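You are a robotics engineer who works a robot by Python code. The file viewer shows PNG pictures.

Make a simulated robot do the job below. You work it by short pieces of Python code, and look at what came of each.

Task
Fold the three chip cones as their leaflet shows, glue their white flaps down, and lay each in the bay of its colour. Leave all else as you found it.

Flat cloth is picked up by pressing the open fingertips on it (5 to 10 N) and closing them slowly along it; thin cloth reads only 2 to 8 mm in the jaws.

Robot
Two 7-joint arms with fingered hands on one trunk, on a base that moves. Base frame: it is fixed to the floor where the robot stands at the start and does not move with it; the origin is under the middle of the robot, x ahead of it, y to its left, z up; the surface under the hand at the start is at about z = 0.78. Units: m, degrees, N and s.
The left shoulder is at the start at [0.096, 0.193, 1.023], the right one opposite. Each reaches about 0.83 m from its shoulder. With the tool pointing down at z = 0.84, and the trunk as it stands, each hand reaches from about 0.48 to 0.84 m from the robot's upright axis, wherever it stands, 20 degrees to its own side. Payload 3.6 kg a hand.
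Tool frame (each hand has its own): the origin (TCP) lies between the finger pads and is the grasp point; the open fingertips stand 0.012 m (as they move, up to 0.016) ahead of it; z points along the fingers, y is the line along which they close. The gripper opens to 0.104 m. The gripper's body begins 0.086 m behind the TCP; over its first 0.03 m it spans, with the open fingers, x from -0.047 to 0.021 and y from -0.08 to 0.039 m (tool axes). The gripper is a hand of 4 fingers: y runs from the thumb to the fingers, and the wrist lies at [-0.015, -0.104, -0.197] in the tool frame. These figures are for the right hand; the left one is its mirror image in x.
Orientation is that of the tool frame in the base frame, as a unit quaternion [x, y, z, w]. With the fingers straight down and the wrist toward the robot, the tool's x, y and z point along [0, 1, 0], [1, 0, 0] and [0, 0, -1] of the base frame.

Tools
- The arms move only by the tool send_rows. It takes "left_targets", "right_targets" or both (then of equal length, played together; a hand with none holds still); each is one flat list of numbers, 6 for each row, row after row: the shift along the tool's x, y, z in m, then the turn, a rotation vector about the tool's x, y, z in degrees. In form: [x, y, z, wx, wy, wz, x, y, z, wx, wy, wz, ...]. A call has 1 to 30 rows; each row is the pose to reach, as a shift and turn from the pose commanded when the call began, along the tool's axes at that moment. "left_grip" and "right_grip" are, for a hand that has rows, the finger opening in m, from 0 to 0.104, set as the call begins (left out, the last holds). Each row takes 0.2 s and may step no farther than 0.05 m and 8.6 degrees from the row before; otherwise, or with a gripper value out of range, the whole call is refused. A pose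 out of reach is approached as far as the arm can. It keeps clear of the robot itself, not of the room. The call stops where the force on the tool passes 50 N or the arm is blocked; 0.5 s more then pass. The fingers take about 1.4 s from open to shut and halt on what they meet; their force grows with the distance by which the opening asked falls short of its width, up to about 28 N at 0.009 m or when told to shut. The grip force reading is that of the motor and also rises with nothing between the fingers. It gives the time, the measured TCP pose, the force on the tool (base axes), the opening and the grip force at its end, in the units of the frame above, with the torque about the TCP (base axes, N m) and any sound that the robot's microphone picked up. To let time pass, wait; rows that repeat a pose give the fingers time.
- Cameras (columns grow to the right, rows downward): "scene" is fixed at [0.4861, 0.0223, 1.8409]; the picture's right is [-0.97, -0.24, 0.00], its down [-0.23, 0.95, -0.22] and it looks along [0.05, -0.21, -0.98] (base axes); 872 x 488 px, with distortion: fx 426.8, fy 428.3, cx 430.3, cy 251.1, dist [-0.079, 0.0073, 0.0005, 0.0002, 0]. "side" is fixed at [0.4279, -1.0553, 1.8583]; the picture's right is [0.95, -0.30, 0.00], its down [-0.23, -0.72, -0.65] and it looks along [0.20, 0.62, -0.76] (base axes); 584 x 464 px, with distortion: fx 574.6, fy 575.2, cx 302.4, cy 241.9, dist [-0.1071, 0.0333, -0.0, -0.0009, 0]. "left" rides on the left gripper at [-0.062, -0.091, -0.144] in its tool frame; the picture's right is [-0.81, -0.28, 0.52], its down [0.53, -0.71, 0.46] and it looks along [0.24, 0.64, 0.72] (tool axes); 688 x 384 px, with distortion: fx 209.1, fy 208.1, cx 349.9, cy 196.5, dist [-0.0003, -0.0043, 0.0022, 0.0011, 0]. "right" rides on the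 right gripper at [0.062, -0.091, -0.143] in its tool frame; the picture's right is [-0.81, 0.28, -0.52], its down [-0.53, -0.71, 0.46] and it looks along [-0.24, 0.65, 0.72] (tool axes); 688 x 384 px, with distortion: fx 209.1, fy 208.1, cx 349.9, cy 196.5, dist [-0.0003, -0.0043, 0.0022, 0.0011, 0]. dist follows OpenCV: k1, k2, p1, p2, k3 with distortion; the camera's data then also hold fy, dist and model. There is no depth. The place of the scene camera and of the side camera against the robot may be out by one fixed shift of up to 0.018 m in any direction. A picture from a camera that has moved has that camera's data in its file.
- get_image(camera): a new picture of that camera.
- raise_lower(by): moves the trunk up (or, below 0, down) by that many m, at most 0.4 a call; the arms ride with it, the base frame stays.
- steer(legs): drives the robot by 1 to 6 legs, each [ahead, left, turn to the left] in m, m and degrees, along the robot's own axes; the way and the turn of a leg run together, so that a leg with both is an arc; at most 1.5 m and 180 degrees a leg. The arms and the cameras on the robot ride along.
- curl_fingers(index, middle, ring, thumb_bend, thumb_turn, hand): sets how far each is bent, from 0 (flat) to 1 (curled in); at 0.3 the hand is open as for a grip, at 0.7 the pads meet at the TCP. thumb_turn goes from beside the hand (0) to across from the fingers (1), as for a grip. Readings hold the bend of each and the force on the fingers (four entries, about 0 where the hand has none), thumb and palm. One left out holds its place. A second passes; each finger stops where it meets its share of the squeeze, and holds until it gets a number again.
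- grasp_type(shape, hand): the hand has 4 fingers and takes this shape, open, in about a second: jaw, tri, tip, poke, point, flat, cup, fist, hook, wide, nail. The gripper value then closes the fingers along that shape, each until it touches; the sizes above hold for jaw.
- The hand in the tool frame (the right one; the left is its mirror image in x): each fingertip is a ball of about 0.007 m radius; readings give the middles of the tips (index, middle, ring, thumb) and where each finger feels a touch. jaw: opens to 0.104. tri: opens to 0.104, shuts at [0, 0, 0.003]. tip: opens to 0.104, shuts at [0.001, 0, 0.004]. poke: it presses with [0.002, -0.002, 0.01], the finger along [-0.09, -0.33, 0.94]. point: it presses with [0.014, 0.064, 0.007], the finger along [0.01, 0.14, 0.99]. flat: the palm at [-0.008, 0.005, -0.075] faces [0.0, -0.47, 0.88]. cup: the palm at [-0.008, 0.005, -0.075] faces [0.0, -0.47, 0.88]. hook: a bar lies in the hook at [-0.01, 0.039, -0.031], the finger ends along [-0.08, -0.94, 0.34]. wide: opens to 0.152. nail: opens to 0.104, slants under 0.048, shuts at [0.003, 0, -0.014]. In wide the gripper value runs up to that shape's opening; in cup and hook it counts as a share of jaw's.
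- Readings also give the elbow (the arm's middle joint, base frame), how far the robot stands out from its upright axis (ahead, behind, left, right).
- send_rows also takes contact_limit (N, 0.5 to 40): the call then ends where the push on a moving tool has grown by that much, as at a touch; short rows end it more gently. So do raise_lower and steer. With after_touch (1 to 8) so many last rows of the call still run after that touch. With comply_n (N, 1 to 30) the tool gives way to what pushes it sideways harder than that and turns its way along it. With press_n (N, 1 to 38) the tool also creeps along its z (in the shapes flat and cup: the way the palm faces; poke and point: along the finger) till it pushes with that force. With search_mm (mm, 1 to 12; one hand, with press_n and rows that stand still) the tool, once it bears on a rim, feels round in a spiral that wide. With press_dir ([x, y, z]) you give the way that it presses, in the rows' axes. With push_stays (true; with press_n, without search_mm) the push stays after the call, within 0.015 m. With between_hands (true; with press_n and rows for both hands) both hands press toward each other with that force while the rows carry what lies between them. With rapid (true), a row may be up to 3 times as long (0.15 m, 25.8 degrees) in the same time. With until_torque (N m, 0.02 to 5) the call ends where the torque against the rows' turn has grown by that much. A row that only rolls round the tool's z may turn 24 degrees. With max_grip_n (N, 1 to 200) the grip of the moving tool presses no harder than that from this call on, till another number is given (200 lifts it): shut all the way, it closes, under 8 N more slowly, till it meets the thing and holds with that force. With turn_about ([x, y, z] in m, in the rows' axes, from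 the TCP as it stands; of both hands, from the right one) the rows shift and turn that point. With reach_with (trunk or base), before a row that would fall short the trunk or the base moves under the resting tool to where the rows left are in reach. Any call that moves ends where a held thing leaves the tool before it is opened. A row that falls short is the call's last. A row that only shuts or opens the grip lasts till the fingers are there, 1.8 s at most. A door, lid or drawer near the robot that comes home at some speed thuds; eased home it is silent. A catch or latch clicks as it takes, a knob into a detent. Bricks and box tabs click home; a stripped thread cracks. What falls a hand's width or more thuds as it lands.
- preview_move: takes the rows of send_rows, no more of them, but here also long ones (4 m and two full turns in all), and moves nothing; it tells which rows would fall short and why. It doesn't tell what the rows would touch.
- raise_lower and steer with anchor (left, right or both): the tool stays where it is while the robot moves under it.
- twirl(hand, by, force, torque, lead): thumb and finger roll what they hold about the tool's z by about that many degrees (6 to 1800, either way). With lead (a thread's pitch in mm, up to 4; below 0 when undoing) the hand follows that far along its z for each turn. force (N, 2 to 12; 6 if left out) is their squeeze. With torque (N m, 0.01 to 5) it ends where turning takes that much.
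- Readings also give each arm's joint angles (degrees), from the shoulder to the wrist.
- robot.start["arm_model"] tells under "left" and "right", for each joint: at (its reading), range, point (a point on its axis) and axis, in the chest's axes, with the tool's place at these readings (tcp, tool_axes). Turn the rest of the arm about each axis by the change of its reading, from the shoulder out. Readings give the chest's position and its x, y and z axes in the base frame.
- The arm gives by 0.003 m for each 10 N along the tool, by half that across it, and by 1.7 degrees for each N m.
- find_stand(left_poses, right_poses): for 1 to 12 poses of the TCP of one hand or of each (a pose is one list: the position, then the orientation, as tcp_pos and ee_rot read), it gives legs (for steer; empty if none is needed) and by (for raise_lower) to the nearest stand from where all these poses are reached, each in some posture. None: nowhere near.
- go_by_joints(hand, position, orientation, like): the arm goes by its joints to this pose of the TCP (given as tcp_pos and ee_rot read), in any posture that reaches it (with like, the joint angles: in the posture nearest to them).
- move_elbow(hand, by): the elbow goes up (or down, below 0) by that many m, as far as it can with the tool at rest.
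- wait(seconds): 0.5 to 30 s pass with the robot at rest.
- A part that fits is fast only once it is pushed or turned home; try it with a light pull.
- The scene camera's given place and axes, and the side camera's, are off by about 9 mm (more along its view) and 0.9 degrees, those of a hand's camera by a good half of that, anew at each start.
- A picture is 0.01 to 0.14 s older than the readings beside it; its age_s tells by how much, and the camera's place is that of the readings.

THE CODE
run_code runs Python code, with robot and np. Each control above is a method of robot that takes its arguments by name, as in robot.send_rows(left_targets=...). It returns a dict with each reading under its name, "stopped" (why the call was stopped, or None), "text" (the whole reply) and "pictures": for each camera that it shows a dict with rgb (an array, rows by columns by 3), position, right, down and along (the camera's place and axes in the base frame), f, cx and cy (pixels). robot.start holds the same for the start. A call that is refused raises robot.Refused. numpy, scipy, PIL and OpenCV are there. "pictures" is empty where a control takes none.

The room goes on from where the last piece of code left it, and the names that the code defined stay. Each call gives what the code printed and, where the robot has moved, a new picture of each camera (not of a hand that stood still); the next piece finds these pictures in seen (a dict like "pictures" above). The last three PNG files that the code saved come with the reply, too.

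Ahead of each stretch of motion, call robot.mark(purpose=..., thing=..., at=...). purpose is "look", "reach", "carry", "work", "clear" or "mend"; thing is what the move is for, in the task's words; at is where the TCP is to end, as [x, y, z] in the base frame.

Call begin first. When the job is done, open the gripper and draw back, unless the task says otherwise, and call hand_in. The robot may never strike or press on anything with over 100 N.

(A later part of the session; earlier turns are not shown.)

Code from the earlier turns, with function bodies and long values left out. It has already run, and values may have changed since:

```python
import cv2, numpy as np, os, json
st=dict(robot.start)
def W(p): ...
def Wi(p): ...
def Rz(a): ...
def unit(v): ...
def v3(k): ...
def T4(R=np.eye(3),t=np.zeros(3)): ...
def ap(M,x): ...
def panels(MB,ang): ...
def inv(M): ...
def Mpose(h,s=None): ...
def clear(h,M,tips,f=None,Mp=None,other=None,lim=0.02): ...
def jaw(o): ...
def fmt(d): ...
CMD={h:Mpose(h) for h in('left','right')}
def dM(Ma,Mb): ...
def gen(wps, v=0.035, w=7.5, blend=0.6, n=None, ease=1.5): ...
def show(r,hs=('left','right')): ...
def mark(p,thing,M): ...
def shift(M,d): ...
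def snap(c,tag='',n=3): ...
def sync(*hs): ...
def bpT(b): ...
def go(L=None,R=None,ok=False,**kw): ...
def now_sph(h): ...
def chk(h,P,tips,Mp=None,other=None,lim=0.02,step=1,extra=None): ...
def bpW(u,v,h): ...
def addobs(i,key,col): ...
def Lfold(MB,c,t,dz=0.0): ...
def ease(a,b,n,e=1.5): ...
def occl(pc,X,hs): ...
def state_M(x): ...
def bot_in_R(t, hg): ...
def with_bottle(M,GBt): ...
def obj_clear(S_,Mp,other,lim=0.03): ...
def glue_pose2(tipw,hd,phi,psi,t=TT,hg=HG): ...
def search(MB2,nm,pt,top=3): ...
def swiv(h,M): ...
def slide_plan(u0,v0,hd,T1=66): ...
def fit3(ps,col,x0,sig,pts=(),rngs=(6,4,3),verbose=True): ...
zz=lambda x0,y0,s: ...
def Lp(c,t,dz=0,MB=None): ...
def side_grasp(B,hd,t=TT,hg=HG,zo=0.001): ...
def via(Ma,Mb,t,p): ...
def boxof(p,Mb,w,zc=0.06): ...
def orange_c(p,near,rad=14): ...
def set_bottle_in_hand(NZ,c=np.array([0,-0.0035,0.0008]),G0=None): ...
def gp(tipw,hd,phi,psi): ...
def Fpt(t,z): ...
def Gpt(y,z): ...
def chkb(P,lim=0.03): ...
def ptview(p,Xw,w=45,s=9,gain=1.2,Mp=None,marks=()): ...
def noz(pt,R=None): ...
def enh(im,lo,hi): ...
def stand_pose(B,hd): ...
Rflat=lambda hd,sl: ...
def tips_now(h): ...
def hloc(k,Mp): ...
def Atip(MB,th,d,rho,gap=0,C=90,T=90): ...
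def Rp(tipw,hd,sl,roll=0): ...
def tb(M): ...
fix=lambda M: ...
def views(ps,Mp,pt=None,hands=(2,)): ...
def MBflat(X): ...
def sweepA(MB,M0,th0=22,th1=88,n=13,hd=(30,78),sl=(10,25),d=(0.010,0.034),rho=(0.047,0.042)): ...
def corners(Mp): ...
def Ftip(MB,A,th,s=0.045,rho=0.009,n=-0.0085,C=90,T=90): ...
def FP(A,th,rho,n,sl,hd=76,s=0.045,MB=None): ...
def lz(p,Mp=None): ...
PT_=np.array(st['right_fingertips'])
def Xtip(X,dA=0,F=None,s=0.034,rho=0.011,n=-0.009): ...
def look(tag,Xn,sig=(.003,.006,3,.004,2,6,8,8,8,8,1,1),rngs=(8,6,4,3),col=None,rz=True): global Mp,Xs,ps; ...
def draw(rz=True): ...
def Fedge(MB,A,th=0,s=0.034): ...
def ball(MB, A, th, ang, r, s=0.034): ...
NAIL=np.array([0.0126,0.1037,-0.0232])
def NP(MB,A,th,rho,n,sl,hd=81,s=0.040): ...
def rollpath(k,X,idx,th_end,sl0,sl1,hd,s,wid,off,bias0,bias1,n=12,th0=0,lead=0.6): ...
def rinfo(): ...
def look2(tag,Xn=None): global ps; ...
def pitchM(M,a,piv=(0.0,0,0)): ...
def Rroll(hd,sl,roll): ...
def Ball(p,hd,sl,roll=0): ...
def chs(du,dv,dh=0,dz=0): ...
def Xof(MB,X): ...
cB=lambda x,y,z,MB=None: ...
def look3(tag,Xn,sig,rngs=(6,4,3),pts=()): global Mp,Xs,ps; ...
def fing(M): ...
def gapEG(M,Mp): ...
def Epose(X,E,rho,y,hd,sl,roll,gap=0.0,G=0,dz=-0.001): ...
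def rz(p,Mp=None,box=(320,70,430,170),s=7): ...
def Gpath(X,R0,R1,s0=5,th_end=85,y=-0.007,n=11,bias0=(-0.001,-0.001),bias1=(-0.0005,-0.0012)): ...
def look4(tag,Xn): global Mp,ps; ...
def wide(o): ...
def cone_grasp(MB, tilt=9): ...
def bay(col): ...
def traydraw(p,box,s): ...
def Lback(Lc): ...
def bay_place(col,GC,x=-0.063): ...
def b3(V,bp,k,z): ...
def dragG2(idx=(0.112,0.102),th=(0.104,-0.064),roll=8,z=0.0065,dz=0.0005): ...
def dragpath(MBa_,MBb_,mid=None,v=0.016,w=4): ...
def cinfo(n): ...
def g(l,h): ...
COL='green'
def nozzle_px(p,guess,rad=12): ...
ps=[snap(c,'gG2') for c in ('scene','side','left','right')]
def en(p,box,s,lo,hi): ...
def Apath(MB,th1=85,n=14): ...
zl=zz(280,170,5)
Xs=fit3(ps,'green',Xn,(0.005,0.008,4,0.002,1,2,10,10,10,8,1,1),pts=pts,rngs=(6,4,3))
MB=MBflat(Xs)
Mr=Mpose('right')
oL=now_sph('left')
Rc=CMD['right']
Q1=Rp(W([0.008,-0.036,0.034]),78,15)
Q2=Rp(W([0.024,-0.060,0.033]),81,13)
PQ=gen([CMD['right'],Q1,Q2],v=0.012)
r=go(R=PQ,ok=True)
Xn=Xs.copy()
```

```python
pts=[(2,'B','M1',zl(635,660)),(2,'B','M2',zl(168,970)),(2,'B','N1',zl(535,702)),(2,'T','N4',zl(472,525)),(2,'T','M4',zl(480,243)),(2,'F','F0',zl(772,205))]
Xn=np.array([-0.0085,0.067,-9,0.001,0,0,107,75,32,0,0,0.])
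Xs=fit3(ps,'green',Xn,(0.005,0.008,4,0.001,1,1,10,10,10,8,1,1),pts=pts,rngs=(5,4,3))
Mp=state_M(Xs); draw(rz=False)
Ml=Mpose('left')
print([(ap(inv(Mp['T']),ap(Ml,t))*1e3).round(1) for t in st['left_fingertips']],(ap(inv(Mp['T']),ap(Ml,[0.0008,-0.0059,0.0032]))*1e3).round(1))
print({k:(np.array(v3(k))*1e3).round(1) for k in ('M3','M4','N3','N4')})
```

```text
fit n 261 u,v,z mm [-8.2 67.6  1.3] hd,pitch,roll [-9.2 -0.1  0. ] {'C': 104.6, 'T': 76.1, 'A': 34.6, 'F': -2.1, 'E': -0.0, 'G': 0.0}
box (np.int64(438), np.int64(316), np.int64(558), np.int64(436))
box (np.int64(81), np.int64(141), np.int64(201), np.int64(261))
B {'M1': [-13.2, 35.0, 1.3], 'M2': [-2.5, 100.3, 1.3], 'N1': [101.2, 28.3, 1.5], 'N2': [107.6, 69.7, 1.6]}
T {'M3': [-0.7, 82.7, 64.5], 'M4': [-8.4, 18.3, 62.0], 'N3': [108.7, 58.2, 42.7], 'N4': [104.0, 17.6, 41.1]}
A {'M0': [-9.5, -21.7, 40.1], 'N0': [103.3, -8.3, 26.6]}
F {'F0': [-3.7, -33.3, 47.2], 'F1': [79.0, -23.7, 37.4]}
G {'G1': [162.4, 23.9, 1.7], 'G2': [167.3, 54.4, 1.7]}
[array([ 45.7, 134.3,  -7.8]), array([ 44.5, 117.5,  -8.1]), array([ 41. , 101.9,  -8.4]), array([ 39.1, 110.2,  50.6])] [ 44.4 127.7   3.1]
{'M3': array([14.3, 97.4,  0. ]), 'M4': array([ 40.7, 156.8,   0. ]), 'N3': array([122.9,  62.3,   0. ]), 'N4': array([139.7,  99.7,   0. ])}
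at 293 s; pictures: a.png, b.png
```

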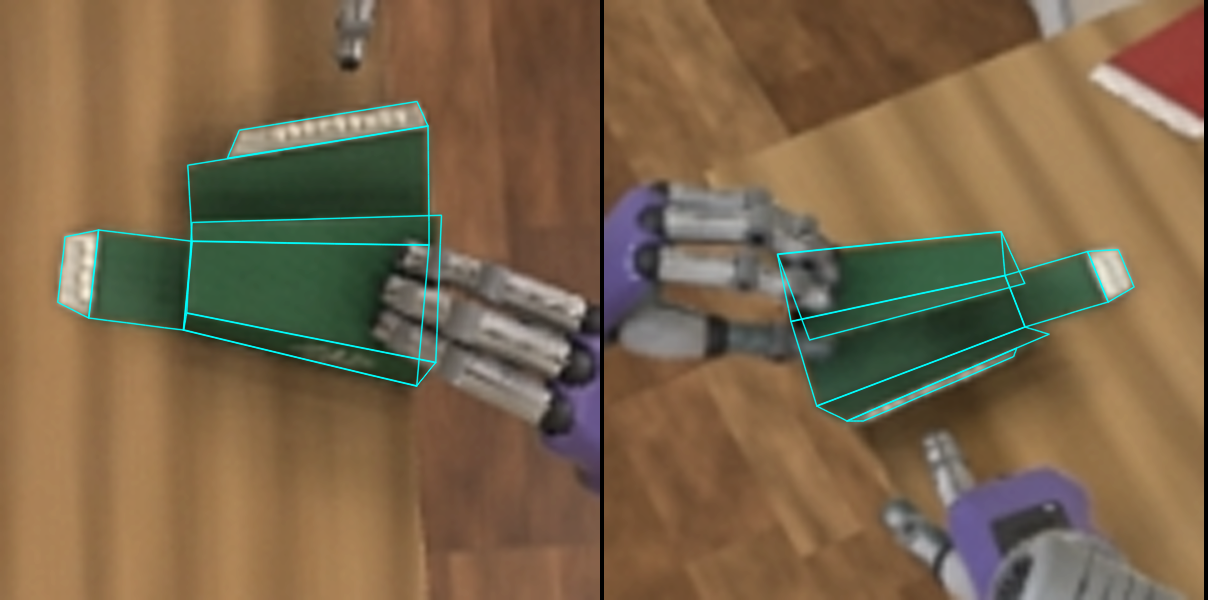

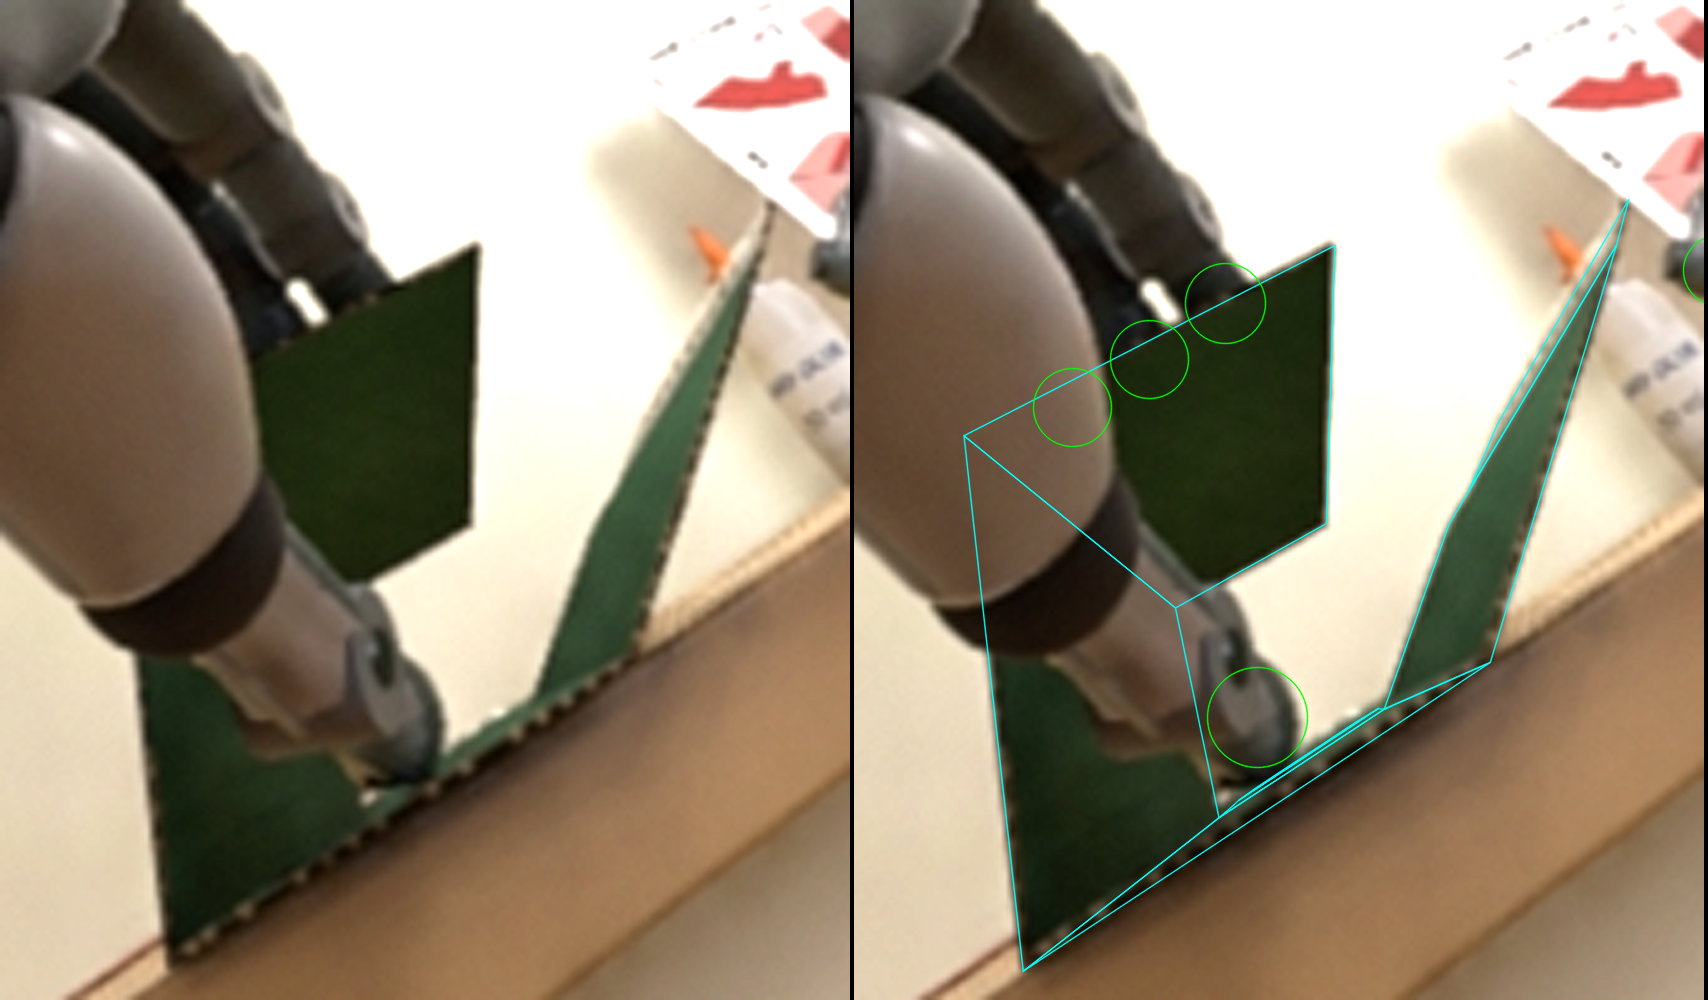

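```python
XA3=Xs.copy(); Mp=state_M(Xs); Ml=Mpose('left'); oL=now_sph('left')
Gnow=inv(Mp['T'])@Ml; print(Gnow.round(4), 'a',np.degrees(np.arctan2(Gnow[1,2],Gnow[0,2])))
def Tpt(Mp,s,ins,n):
    M4,N4=np.array(v3('M4')),np.array(v3('N4')); e=unit(N4-M4); nn=np.array([e[1],-e[0],0])
    return ap(Mp['T'],M4+s*e+ins*nn+[0,0,-n])
print((Wi(Tpt(Mp,0.05,0.011,0.0077))*1e3).round(1))
for sl in (25,32,40):
    M=Rp(Tpt(Mp,0.05,0.011,0.0077),78,sl)
    print(sl,fmt(clear('right',M,PT_,Mp=Mp,other=oL,lim=0.03)))
```

```text
[[-0.0207  0.058   0.9981  0.0416]
 [-0.9866  0.1603 -0.0298  0.1295]
 [-0.1617 -0.9854  0.0539 -0.0027]
 [ 0.      0.      0.      1.    ]] a -1.7087315735171986
[42.3 28.5 61.1]
25 T:0(idx7) F:29(mid3) other:20(idx7/mid7)
32 T:0(idx7) other:20(idx7/mid7)
40 T:0(idx7) other:20(idx7/mid7)
at 293 s; pictures: none, as the robot has not moved
```

```python
H1=Rp(Tpt(Mp,0.05,0.011,0.0077-0.003),78,28)
H0=shift(H1,[0,0,0.012])
Hv=Rp(W([0.032,-0.045,0.074]),80,20)
PH=gen([CMD['right'],Rp(W([0.026,-0.060,0.055]),81,15),Hv,H0,H1],v=0.022)
chk('right',PH,PT_,Mp=Mp,other=oL,lim=0.03); print([(Wi(ap(m,PT_[0]))*1e3).round(0).tolist() for m in PH])
mark('mend','green chip cone',H1)
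r=go(R=PH+[H1],ok=True); show(r,('left',))
print((Wi(ap(Mpose('right'),st['right_fingertips'][0]))*1e3).round(1))
look('gA4',Xs,sig=(0.003,0.005,2,0.001,1,1,6,6,5,5,1,1),rngs=(6,4,3),rz=False)
```

```text
right 8 rows margin 44 maxstep 5 (array([ 96.,  41., -58.,  86., 100., -58., -44.]), array([110.,  24., -63.,  77.,  85., -71., -24.]))
    table:23(mid4@0) F:23(idx7@0) T:-3(idx7@7) other:19(idx7/mid7@6)
[[25.0, -60.0, 39.0], [27.0, -58.0, 56.0], [31.0, -48.0, 69.0], [34.0, -30.0, 73.0], [37.0, -9.0, 72.0], [40.0, 13.0, 71.0], [42.0, 29.0, 65.0], [42.0, 29.0, 58.0]]
t 294.7 stopped: None
 right: uvz [ 33.6 -65.7  33.7] err [-0.3  2.1  0.4] 0.0deg F [-0.5  1.2  1. ] open 0.0388 grip 0.1 ff [0.3, 0.1, 0.0, 0.0, 0.1, 0.0] q [113, 24, -68, 78, 88, -68, -23] el [-155. -391.  180.]
  left_touch: [-, -, -, [0.0086, -0.0628, 0.0066]] | right_touch: [[0.0131, 0.0981, -0.0186], -, -, -] | right joints allow a turn about the tool's z of: [170.0, -50.0]
t 294.7 stopped: None
 left: uvz [ 6.5 41.1 63.3] err [ 0.9 -0.6 -0.7] 0.2deg F [-0.1  0.9  1.9] open 0.0485 grip 1.3 ff [0.1, 0.0, 0.0, 0.1, 1.4, 0.1] q [80, 58, -72, 103, -112, -39, 165] el [-396.  324.  108.]
  left_touch: [-, -, -, [0.0086, -0.0628, 0.0066]] | right_touch: [[0.0131, 0.0981, -0.0186], -, -, -] | right joints allow a turn about the tool's z of: [170.0, -50.0]
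[41.8 31.6 59.9]
fit n 159 u,v,z mm [-9.3 68.7  0.9] hd,pitch,roll [-9.2 -0.4  0.1] {'C': 101.2, 'T': 76.1, 'A': 33.8, 'F': -0.1, 'E': -0.0, 'G': 0.0}
box (np.int64(439), np.int64(316), np.int64(559), np.int64(436))
box (np.int64(80), np.int64(141), np.int64(200), np.int64(261))
B {'M1': [-14.2, 36.1, 0.8], 'M2': [-3.5, 101.5, 1.0], 'N1': [100.1, 29.3, 1.6], 'N2': [106.6, 70.7, 1.7]}
T {'M3': [-1.0, 87.4, 65.0], 'M4': [-8.8, 23.0, 66.3], 'N3': [108.1, 61.6, 43.4], 'N4': [103.3, 20.9, 44.2]}
A {'M0': [-10.8, -21.1, 38.9], 'N0': [102.0, -7.6, 26.2]}
F {'F0': [-5.1, -32.5, 46.2], 'F1': [77.7, -22.8, 37.1]}
G {'G1': [161.3, 24.8, 2.0], 'G2': [166.3, 55.4, 2.1]}
at 295 s; pictures: scene, right, side, a.png, b.png
```

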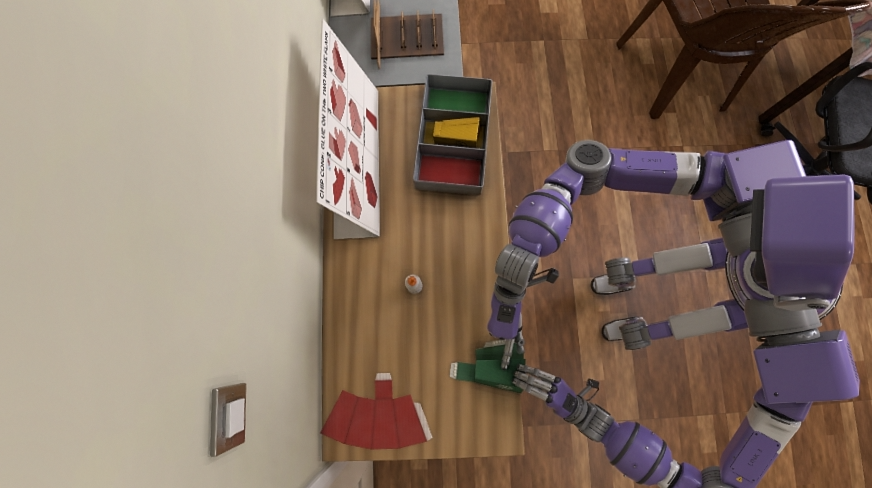

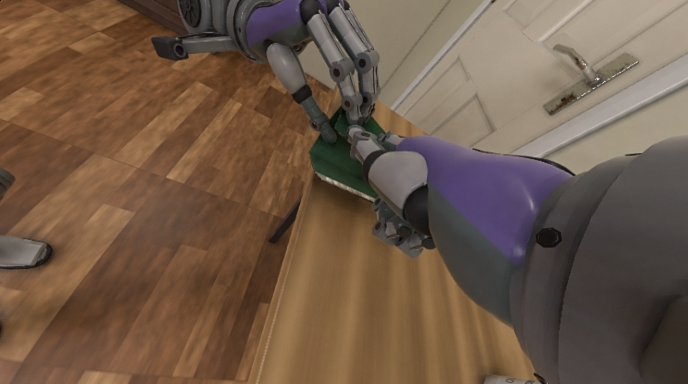

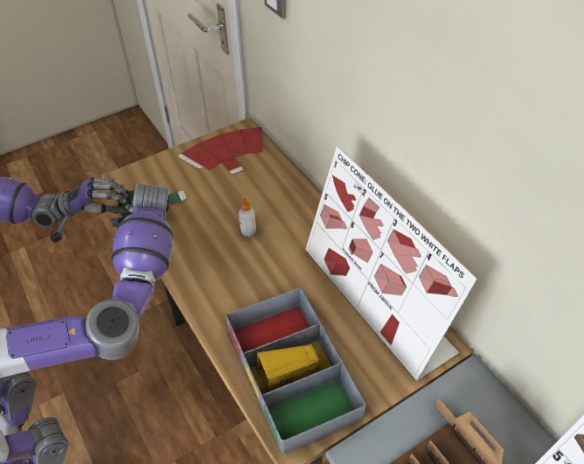

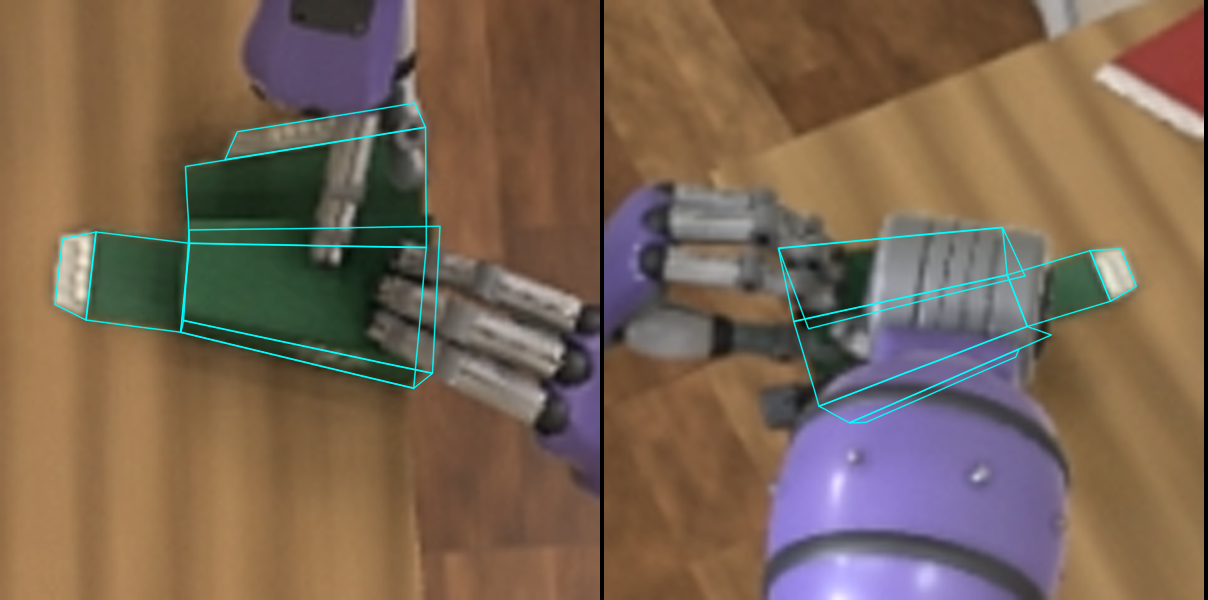

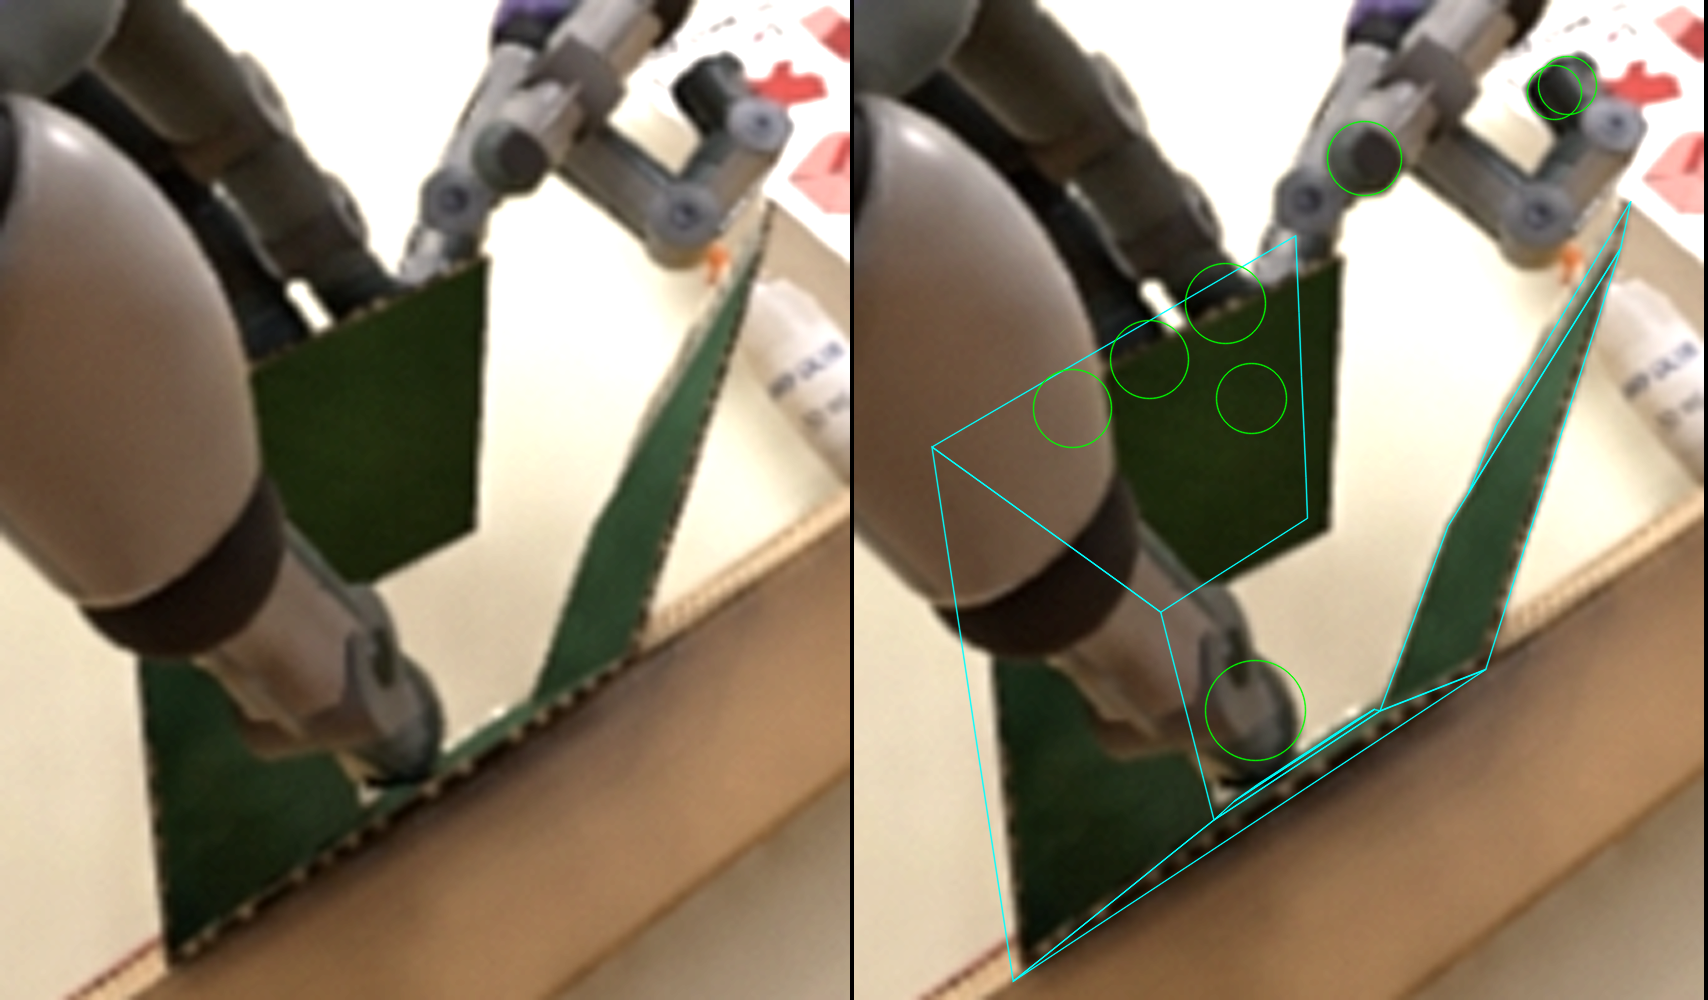

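```python
def mfit(Xn,P,sig=(0.004,0.006,3,0.001,1,1,8,8,8,8,1,1),rngs=(3,3),rz=False,extra=()):
    global Xs,Mp
    PN={'M1':'B','M2':'B','N1':'B','N2':'B','M3':'T','M4':'T','N3':'T','N4':'T','M0':'A','N0':'A','F0':'F','F1':'F','G1':'G','G2':'G','E1':'E','E2':'E'}
    pts=[(2,PN[k],k,zl(*uv)) for k,uv in P.items()]+list(extra)
    Xs=fit3(ps,COL,np.array(Xn,float),sig,pts=pts,rngs=rngs); Mp=state_M(Xs); draw(rz=rz)
Xn=XA3.copy(); Xn[7]=79
mfit(Xn,dict(M1=(635,660),M2=(168,970),N1=(533,702),N4=(476,529),M4=(489,256),F0=(772,205)))
Ml=Mpose('left'); Gnow=inv(Mp['T'])@Ml
a0=np.degrees(np.arctan2(Gnow[1,2],Gnow[0,2])); print(a0,Gnow[:3,3].round(4))
Gnew=T4(Rz(-11.5-a0)@Gnow[:3,:3],np.array([0.0395,0.1218,-0.0012]))
Lp2=Mp['T']@Gnew; print(tb(Ml),tb(Lp2),dM(Ml,Lp2))
print([(ap(Gnew,t)*1e3).round(1) for t in [[-0.005,0.006,0.0037],[0.0107,0.005,0.0036],[0.027,0.004,0.0],[0.0008,-0.0059,0.0032]]])
print(jaw(0.02))
```

```text
fit n 149 u,v,z mm [-8.7 67.6  1.3] hd,pitch,roll [-9.1 -0.3  0.1] {'C': 104.5, 'T': 78.8, 'A': 34.2, 'F': 0.2, 'E': -0.0, 'G': 0.0}
box (np.int64(438), np.int64(316), np.int64(558), np.int64(436))
box (np.int64(80), np.int64(141), np.int64(200), np.int64(261))
B {'M1': [-13.6, 35.0, 1.2], 'M2': [-2.9, 100.3, 1.3], 'N1': [100.8, 28.3, 1.9], 'N2': [107.2, 69.7, 2.0]}
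T {'M3': [-1.3, 82.7, 64.5], 'M4': [-9.6, 18.5, 59.1], 'N3': [108.1, 58.3, 43.2], 'N4': [103.1, 17.8, 39.7]}
A {'M0': [-10.1, -22.0, 39.7], 'N0': [102.8, -8.4, 26.7]}
F {'F0': [-4.3, -33.3, 47.2], 'F1': [78.5, -23.6, 37.8]}
G {'G1': [162.0, 23.9, 2.3], 'G2': [166.9, 54.4, 2.3]}
-1.552844956650695 [ 0.0421  0.1291 -0.0045]
[ 6.5 41.1 63.3] [ 7.5 49.  60.6] (np.float64(0.008466182750828846), np.float64(9.947155043349309))
[array([ 44.5, 126.6,  -6.4]), array([ 41.3, 111.2,  -7.2]), array([34.6, 95.9, -8.3]), array([ 42.1, 119.8,   4.7])]
[[ 0.006   0.017   0.0038]
 [-0.011   0.017   0.004 ]
 [-0.0272  0.018   0.    ]
 [ 0.     -0.018   0.0028]]
at 295 s; pictures: a.png, b.png
```

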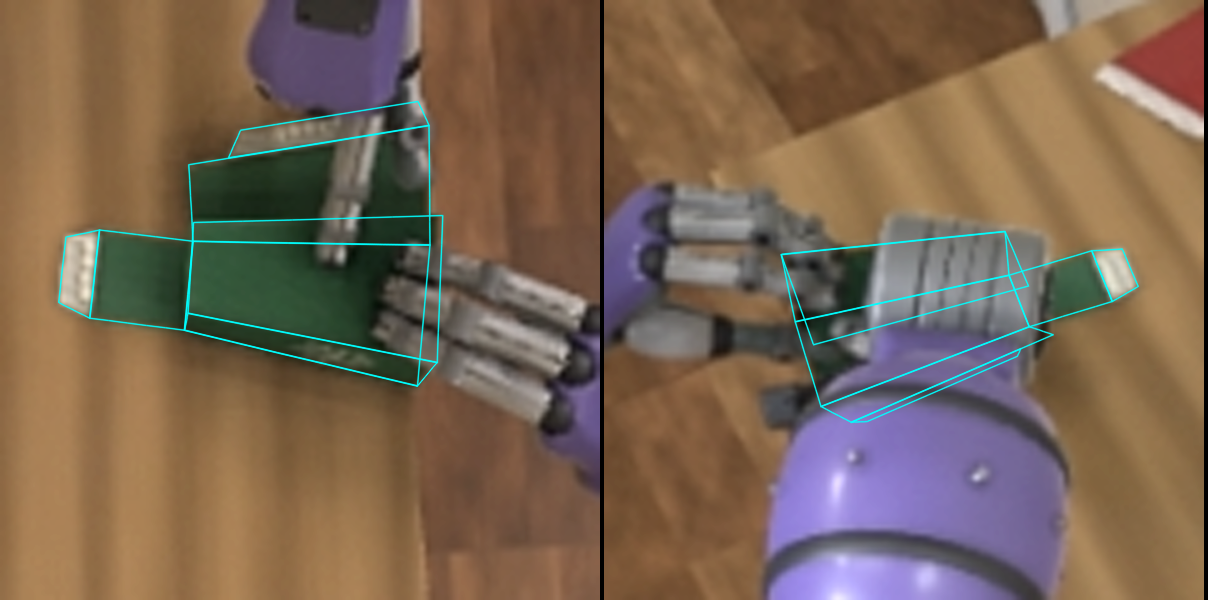

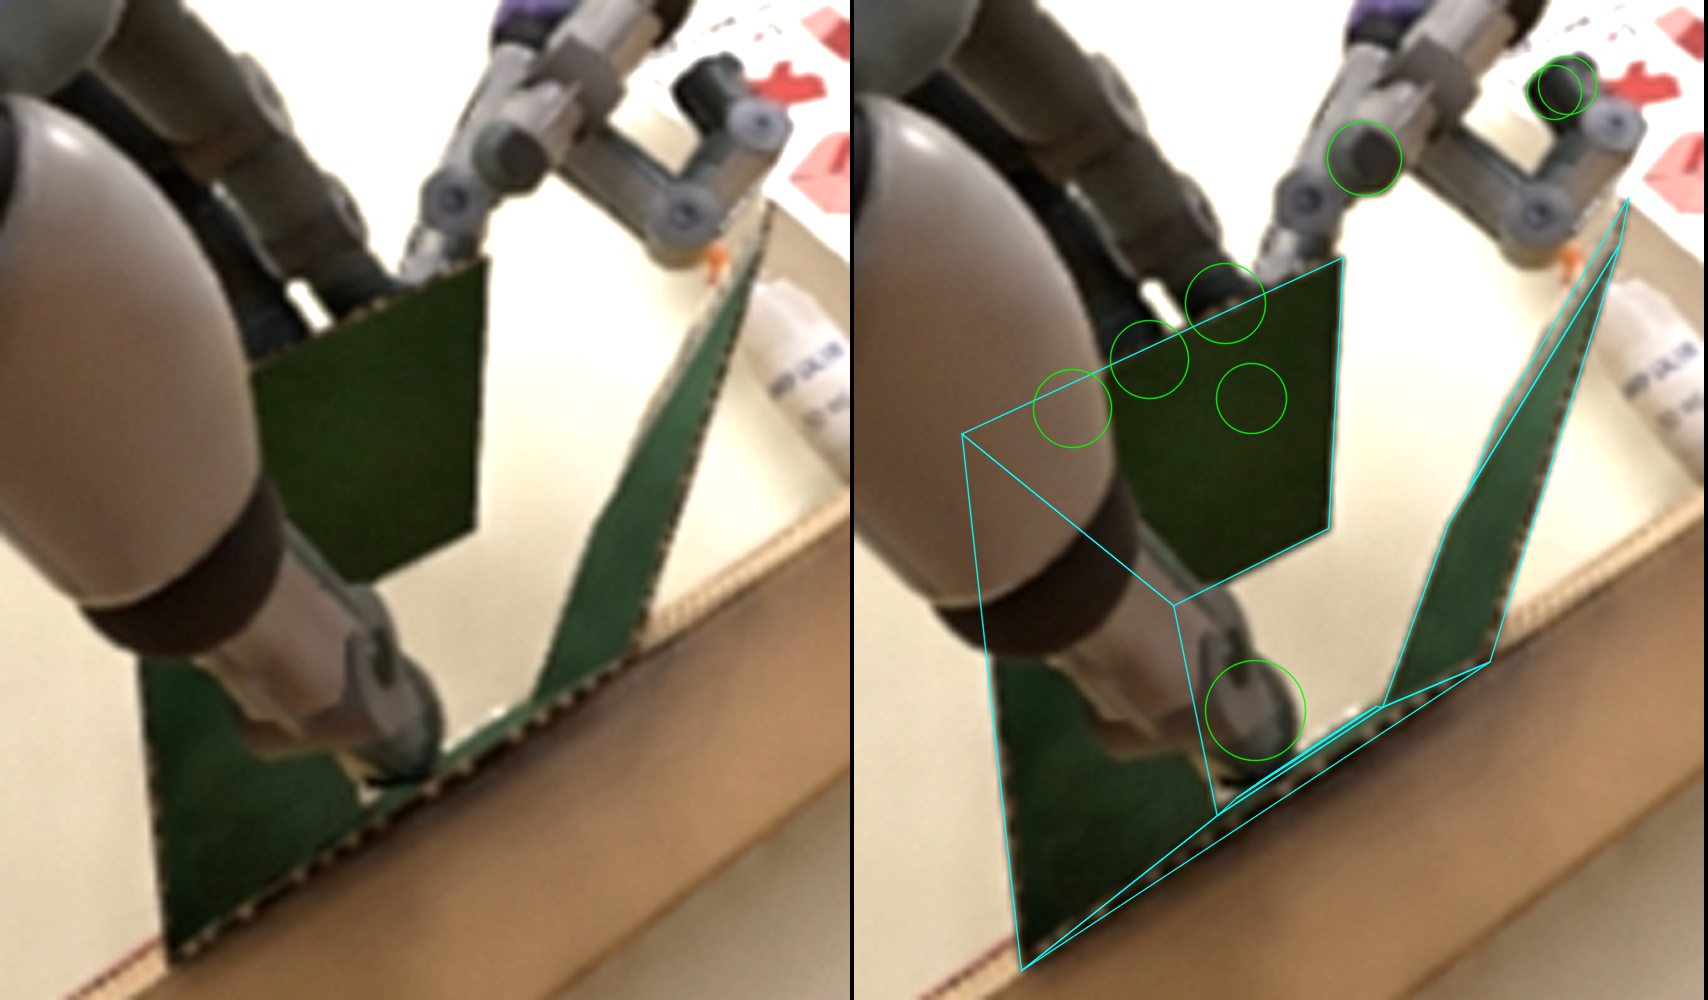

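```python
sync('left')
Lp2=shift(Lp2,[0,0,0.0008])
mark('mend','green chip cone',Lp2)
r=go(L=[CMD['left']]*2+gen([CMD['left'],Lp2],n=3),left_grip=0.014,max_grip_n=18,ok=True)
print(st['left_bend'],st['left_fingertips'])
ps=[snap(c,'gA5') for c in ('scene','side','left','right')]
Mp=state_M(Xs); draw(rz=False)
```

```text
t 297.3 stopped: None
 left: uvz [ 6.3 49.  60.5] err [-1.2 -0.  -0.9] 0.6deg F [ 0.1  0.1 -0.2] open 0.0128 grip 0.0 ff [0.1, 0.0, 0.1, 0.1, 0.0, 0.0] q [73, 56, -66, 108, -99, -39, 144] el [-409.  318.   88.]
  right_touch: [[0.0126, 0.0989, -0.0205], -, -, -] | left joints allow a turn about the tool's z of: [110.0, -200.0]
[0.64, 0.65, 0.65, 0.66, 1.0] [[-0.0062, 0.0139, 0.0034], [0.0114, 0.0139, 0.0044], [0.0288, 0.0148, -0.0006], [0.0002, -0.0149, 0.0026]]
box (np.int64(438), np.int64(316), np.int64(558), np.int64(436))
box (np.int64(80), np.int64(141), np.int64(200), np.int64(261))
B {'M1': [-13.6, 35.0, 1.2], 'M2': [-2.9, 100.3, 1.3], 'N1': [100.8, 28.3, 1.9], 'N2': [107.2, 69.7, 2.0]}
T {'M3': [-1.3, 82.7, 64.5], 'M4': [-9.6, 18.5, 59.1], 'N3': [108.1, 58.3, 43.2], 'N4': [103.1, 17.8, 39.7]}
A {'M0': [-10.1, -22.0, 39.7], 'N0': [102.8, -8.4, 26.7]}
F {'F0': [-4.3, -33.3, 47.2], 'F1': [78.5, -23.6, 37.8]}
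G {'G1': [162.0, 23.9, 2.3], 'G2': [166.9, 54.4, 2.3]}
at 297 s; pictures: scene, left, side, a.png, b.png
```

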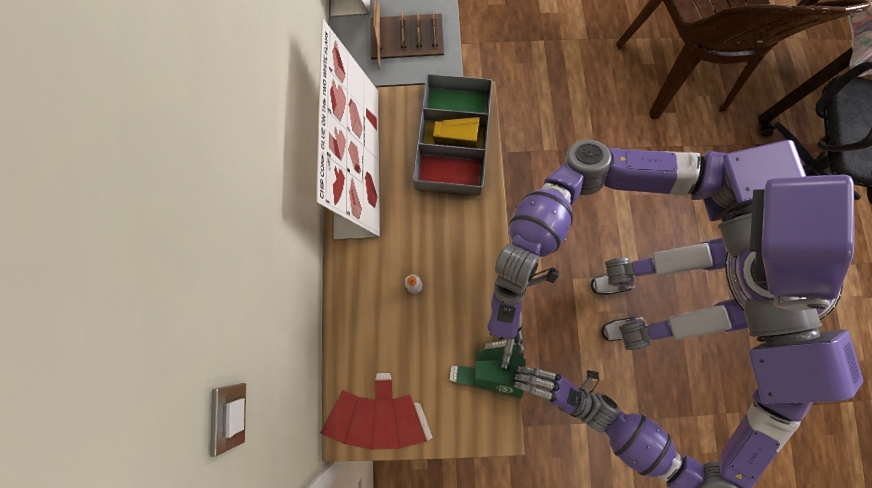

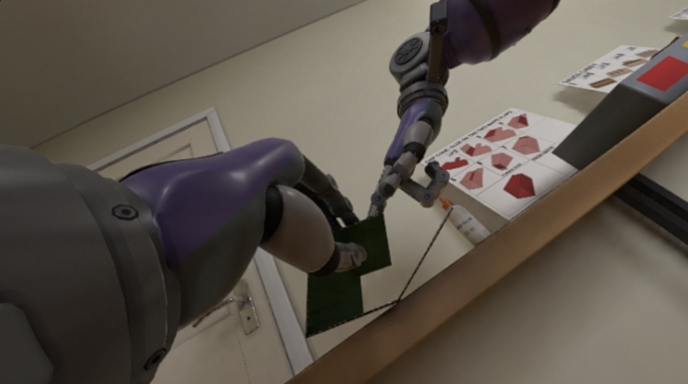

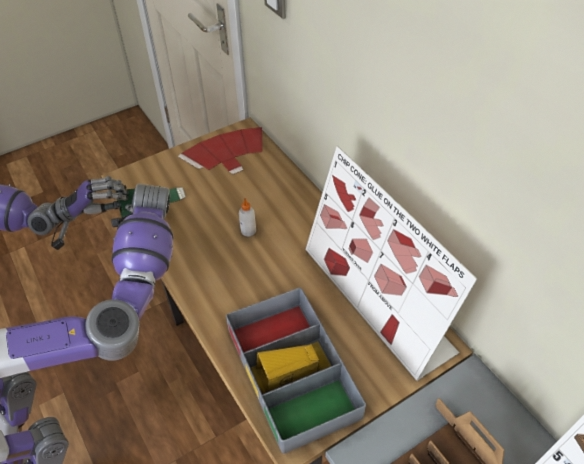

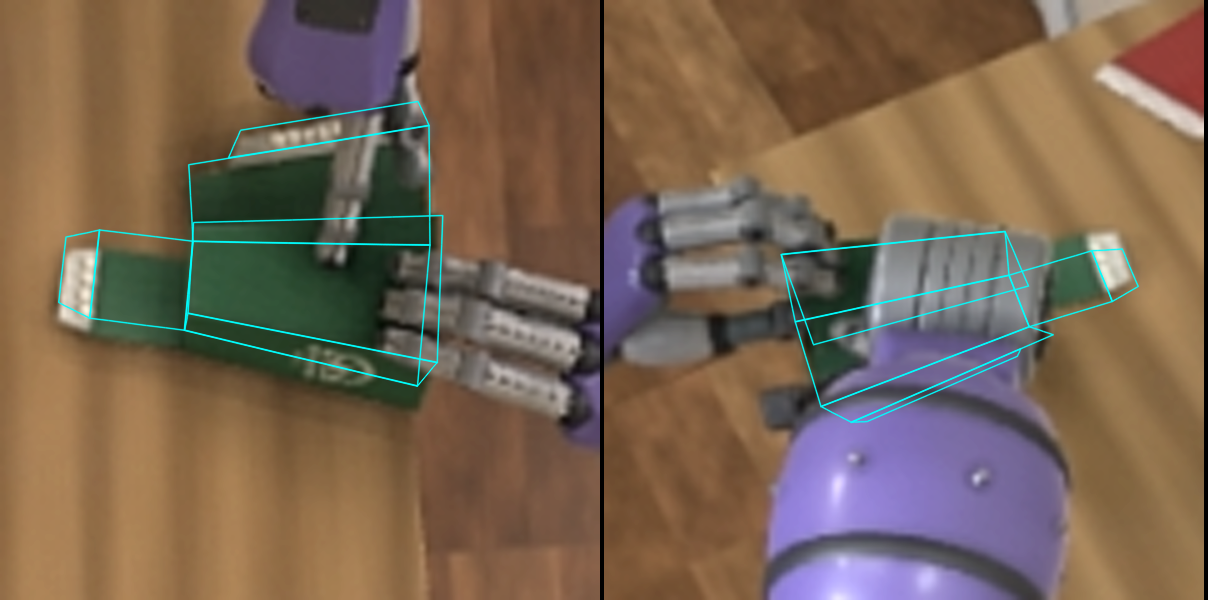

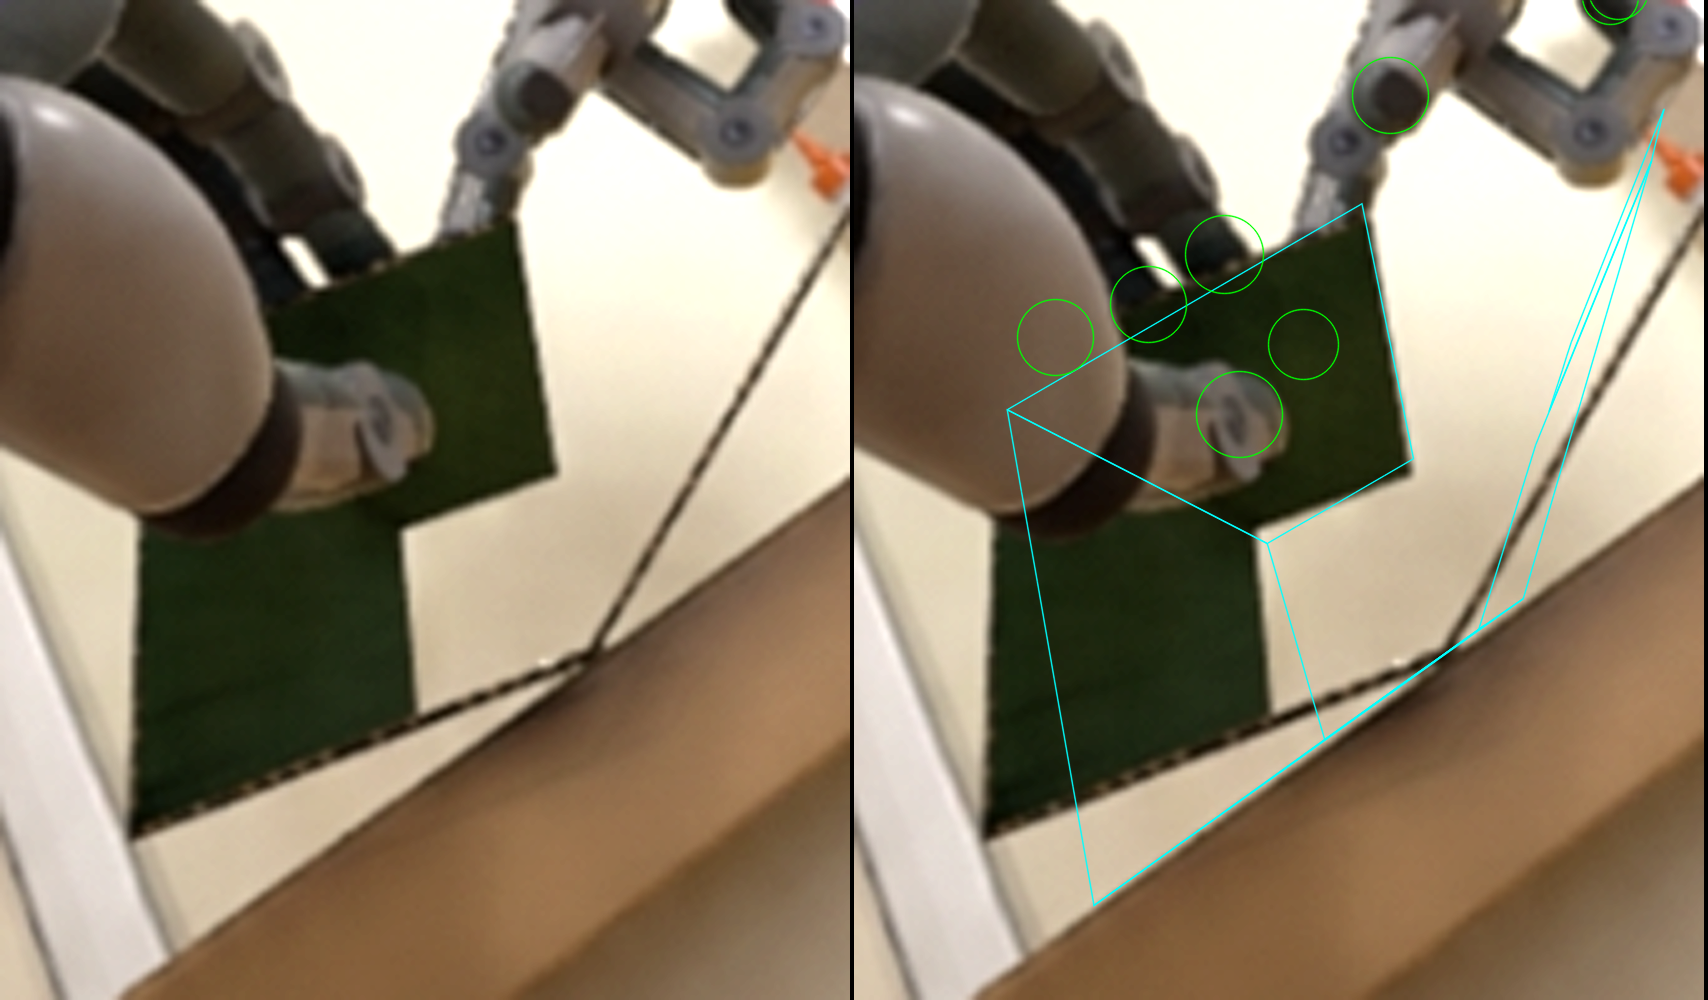

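```python
Xn=Xs.copy(); Xn[1]+=0.008; Xn[3]=0.009; Xn[5]=15; Xn[6]=104; Xn[7]=76
mfit(Xn,dict(M1=(592,655),M2=(131,838),N2=(416,718),N3=(402,530),N4=(558,472),M4=(515,222)),sig=(0.005,0.01,4,0.008,3,10,10,10,10,8,1,1),rngs=(4,3))
Ml=Mpose('left')
print([(ap(inv(Mp['T']),ap(Ml,t))*1e3).round(1) for t in st['left_fingertips']]); print((inv(Mp['T'])@Ml).round(4))
```

```text
fit n 119 u,v,z mm [-7.7 78.6  8.1] hd,pitch,roll [-10.3   1.   12.4] {'C': 103.0, 'T': 79.5, 'A': 33.6, 'F': 3.1, 'E': -0.0, 'G': 0.0}
box (np.int64(438), np.int64(318), np.int64(558), np.int64(438))
box (np.int64(79), np.int64(138), np.int64(199), np.int64(258))
B {'M1': [-13.3, 46.9, 1.0], 'M2': [-1.3, 110.4, 15.2], 'N1': [100.9, 37.6, 1.5], 'N2': [108.1, 77.9, 10.5]}
T {'M3': [-0.6, 81.2, 73.9], 'M4': [-10.2, 19.6, 55.6], 'N3': [108.5, 58.9, 48.7], 'N4': [102.6, 20.0, 37.1]}
A {'M0': [-11.5, -17.3, 25.8], 'N0': [101.8, -3.8, 17.5]}
F {'F0': [-6.1, -29.8, 31.3], 'F1': [77.0, -20.2, 25.3]}
G {'G1': [162.0, 31.8, 1.5], 'G2': [167.5, 61.5, 8.2]}
[array([ 43.2, 127.3, -12.6]), array([ 41.1, 109.8, -11.3]), array([ 33.1,  93.6, -10.9]), array([ 42.1, 123.1,  16.6])]
[[-0.1759 -0.0285  0.984   0.0392]
 [-0.9818 -0.0671 -0.1774  0.1228]
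 [ 0.0711 -0.9973 -0.0161  0.0018]
 [ 0.      0.      0.      1.    ]]
at 297 s; pictures: a.png, b.png
```

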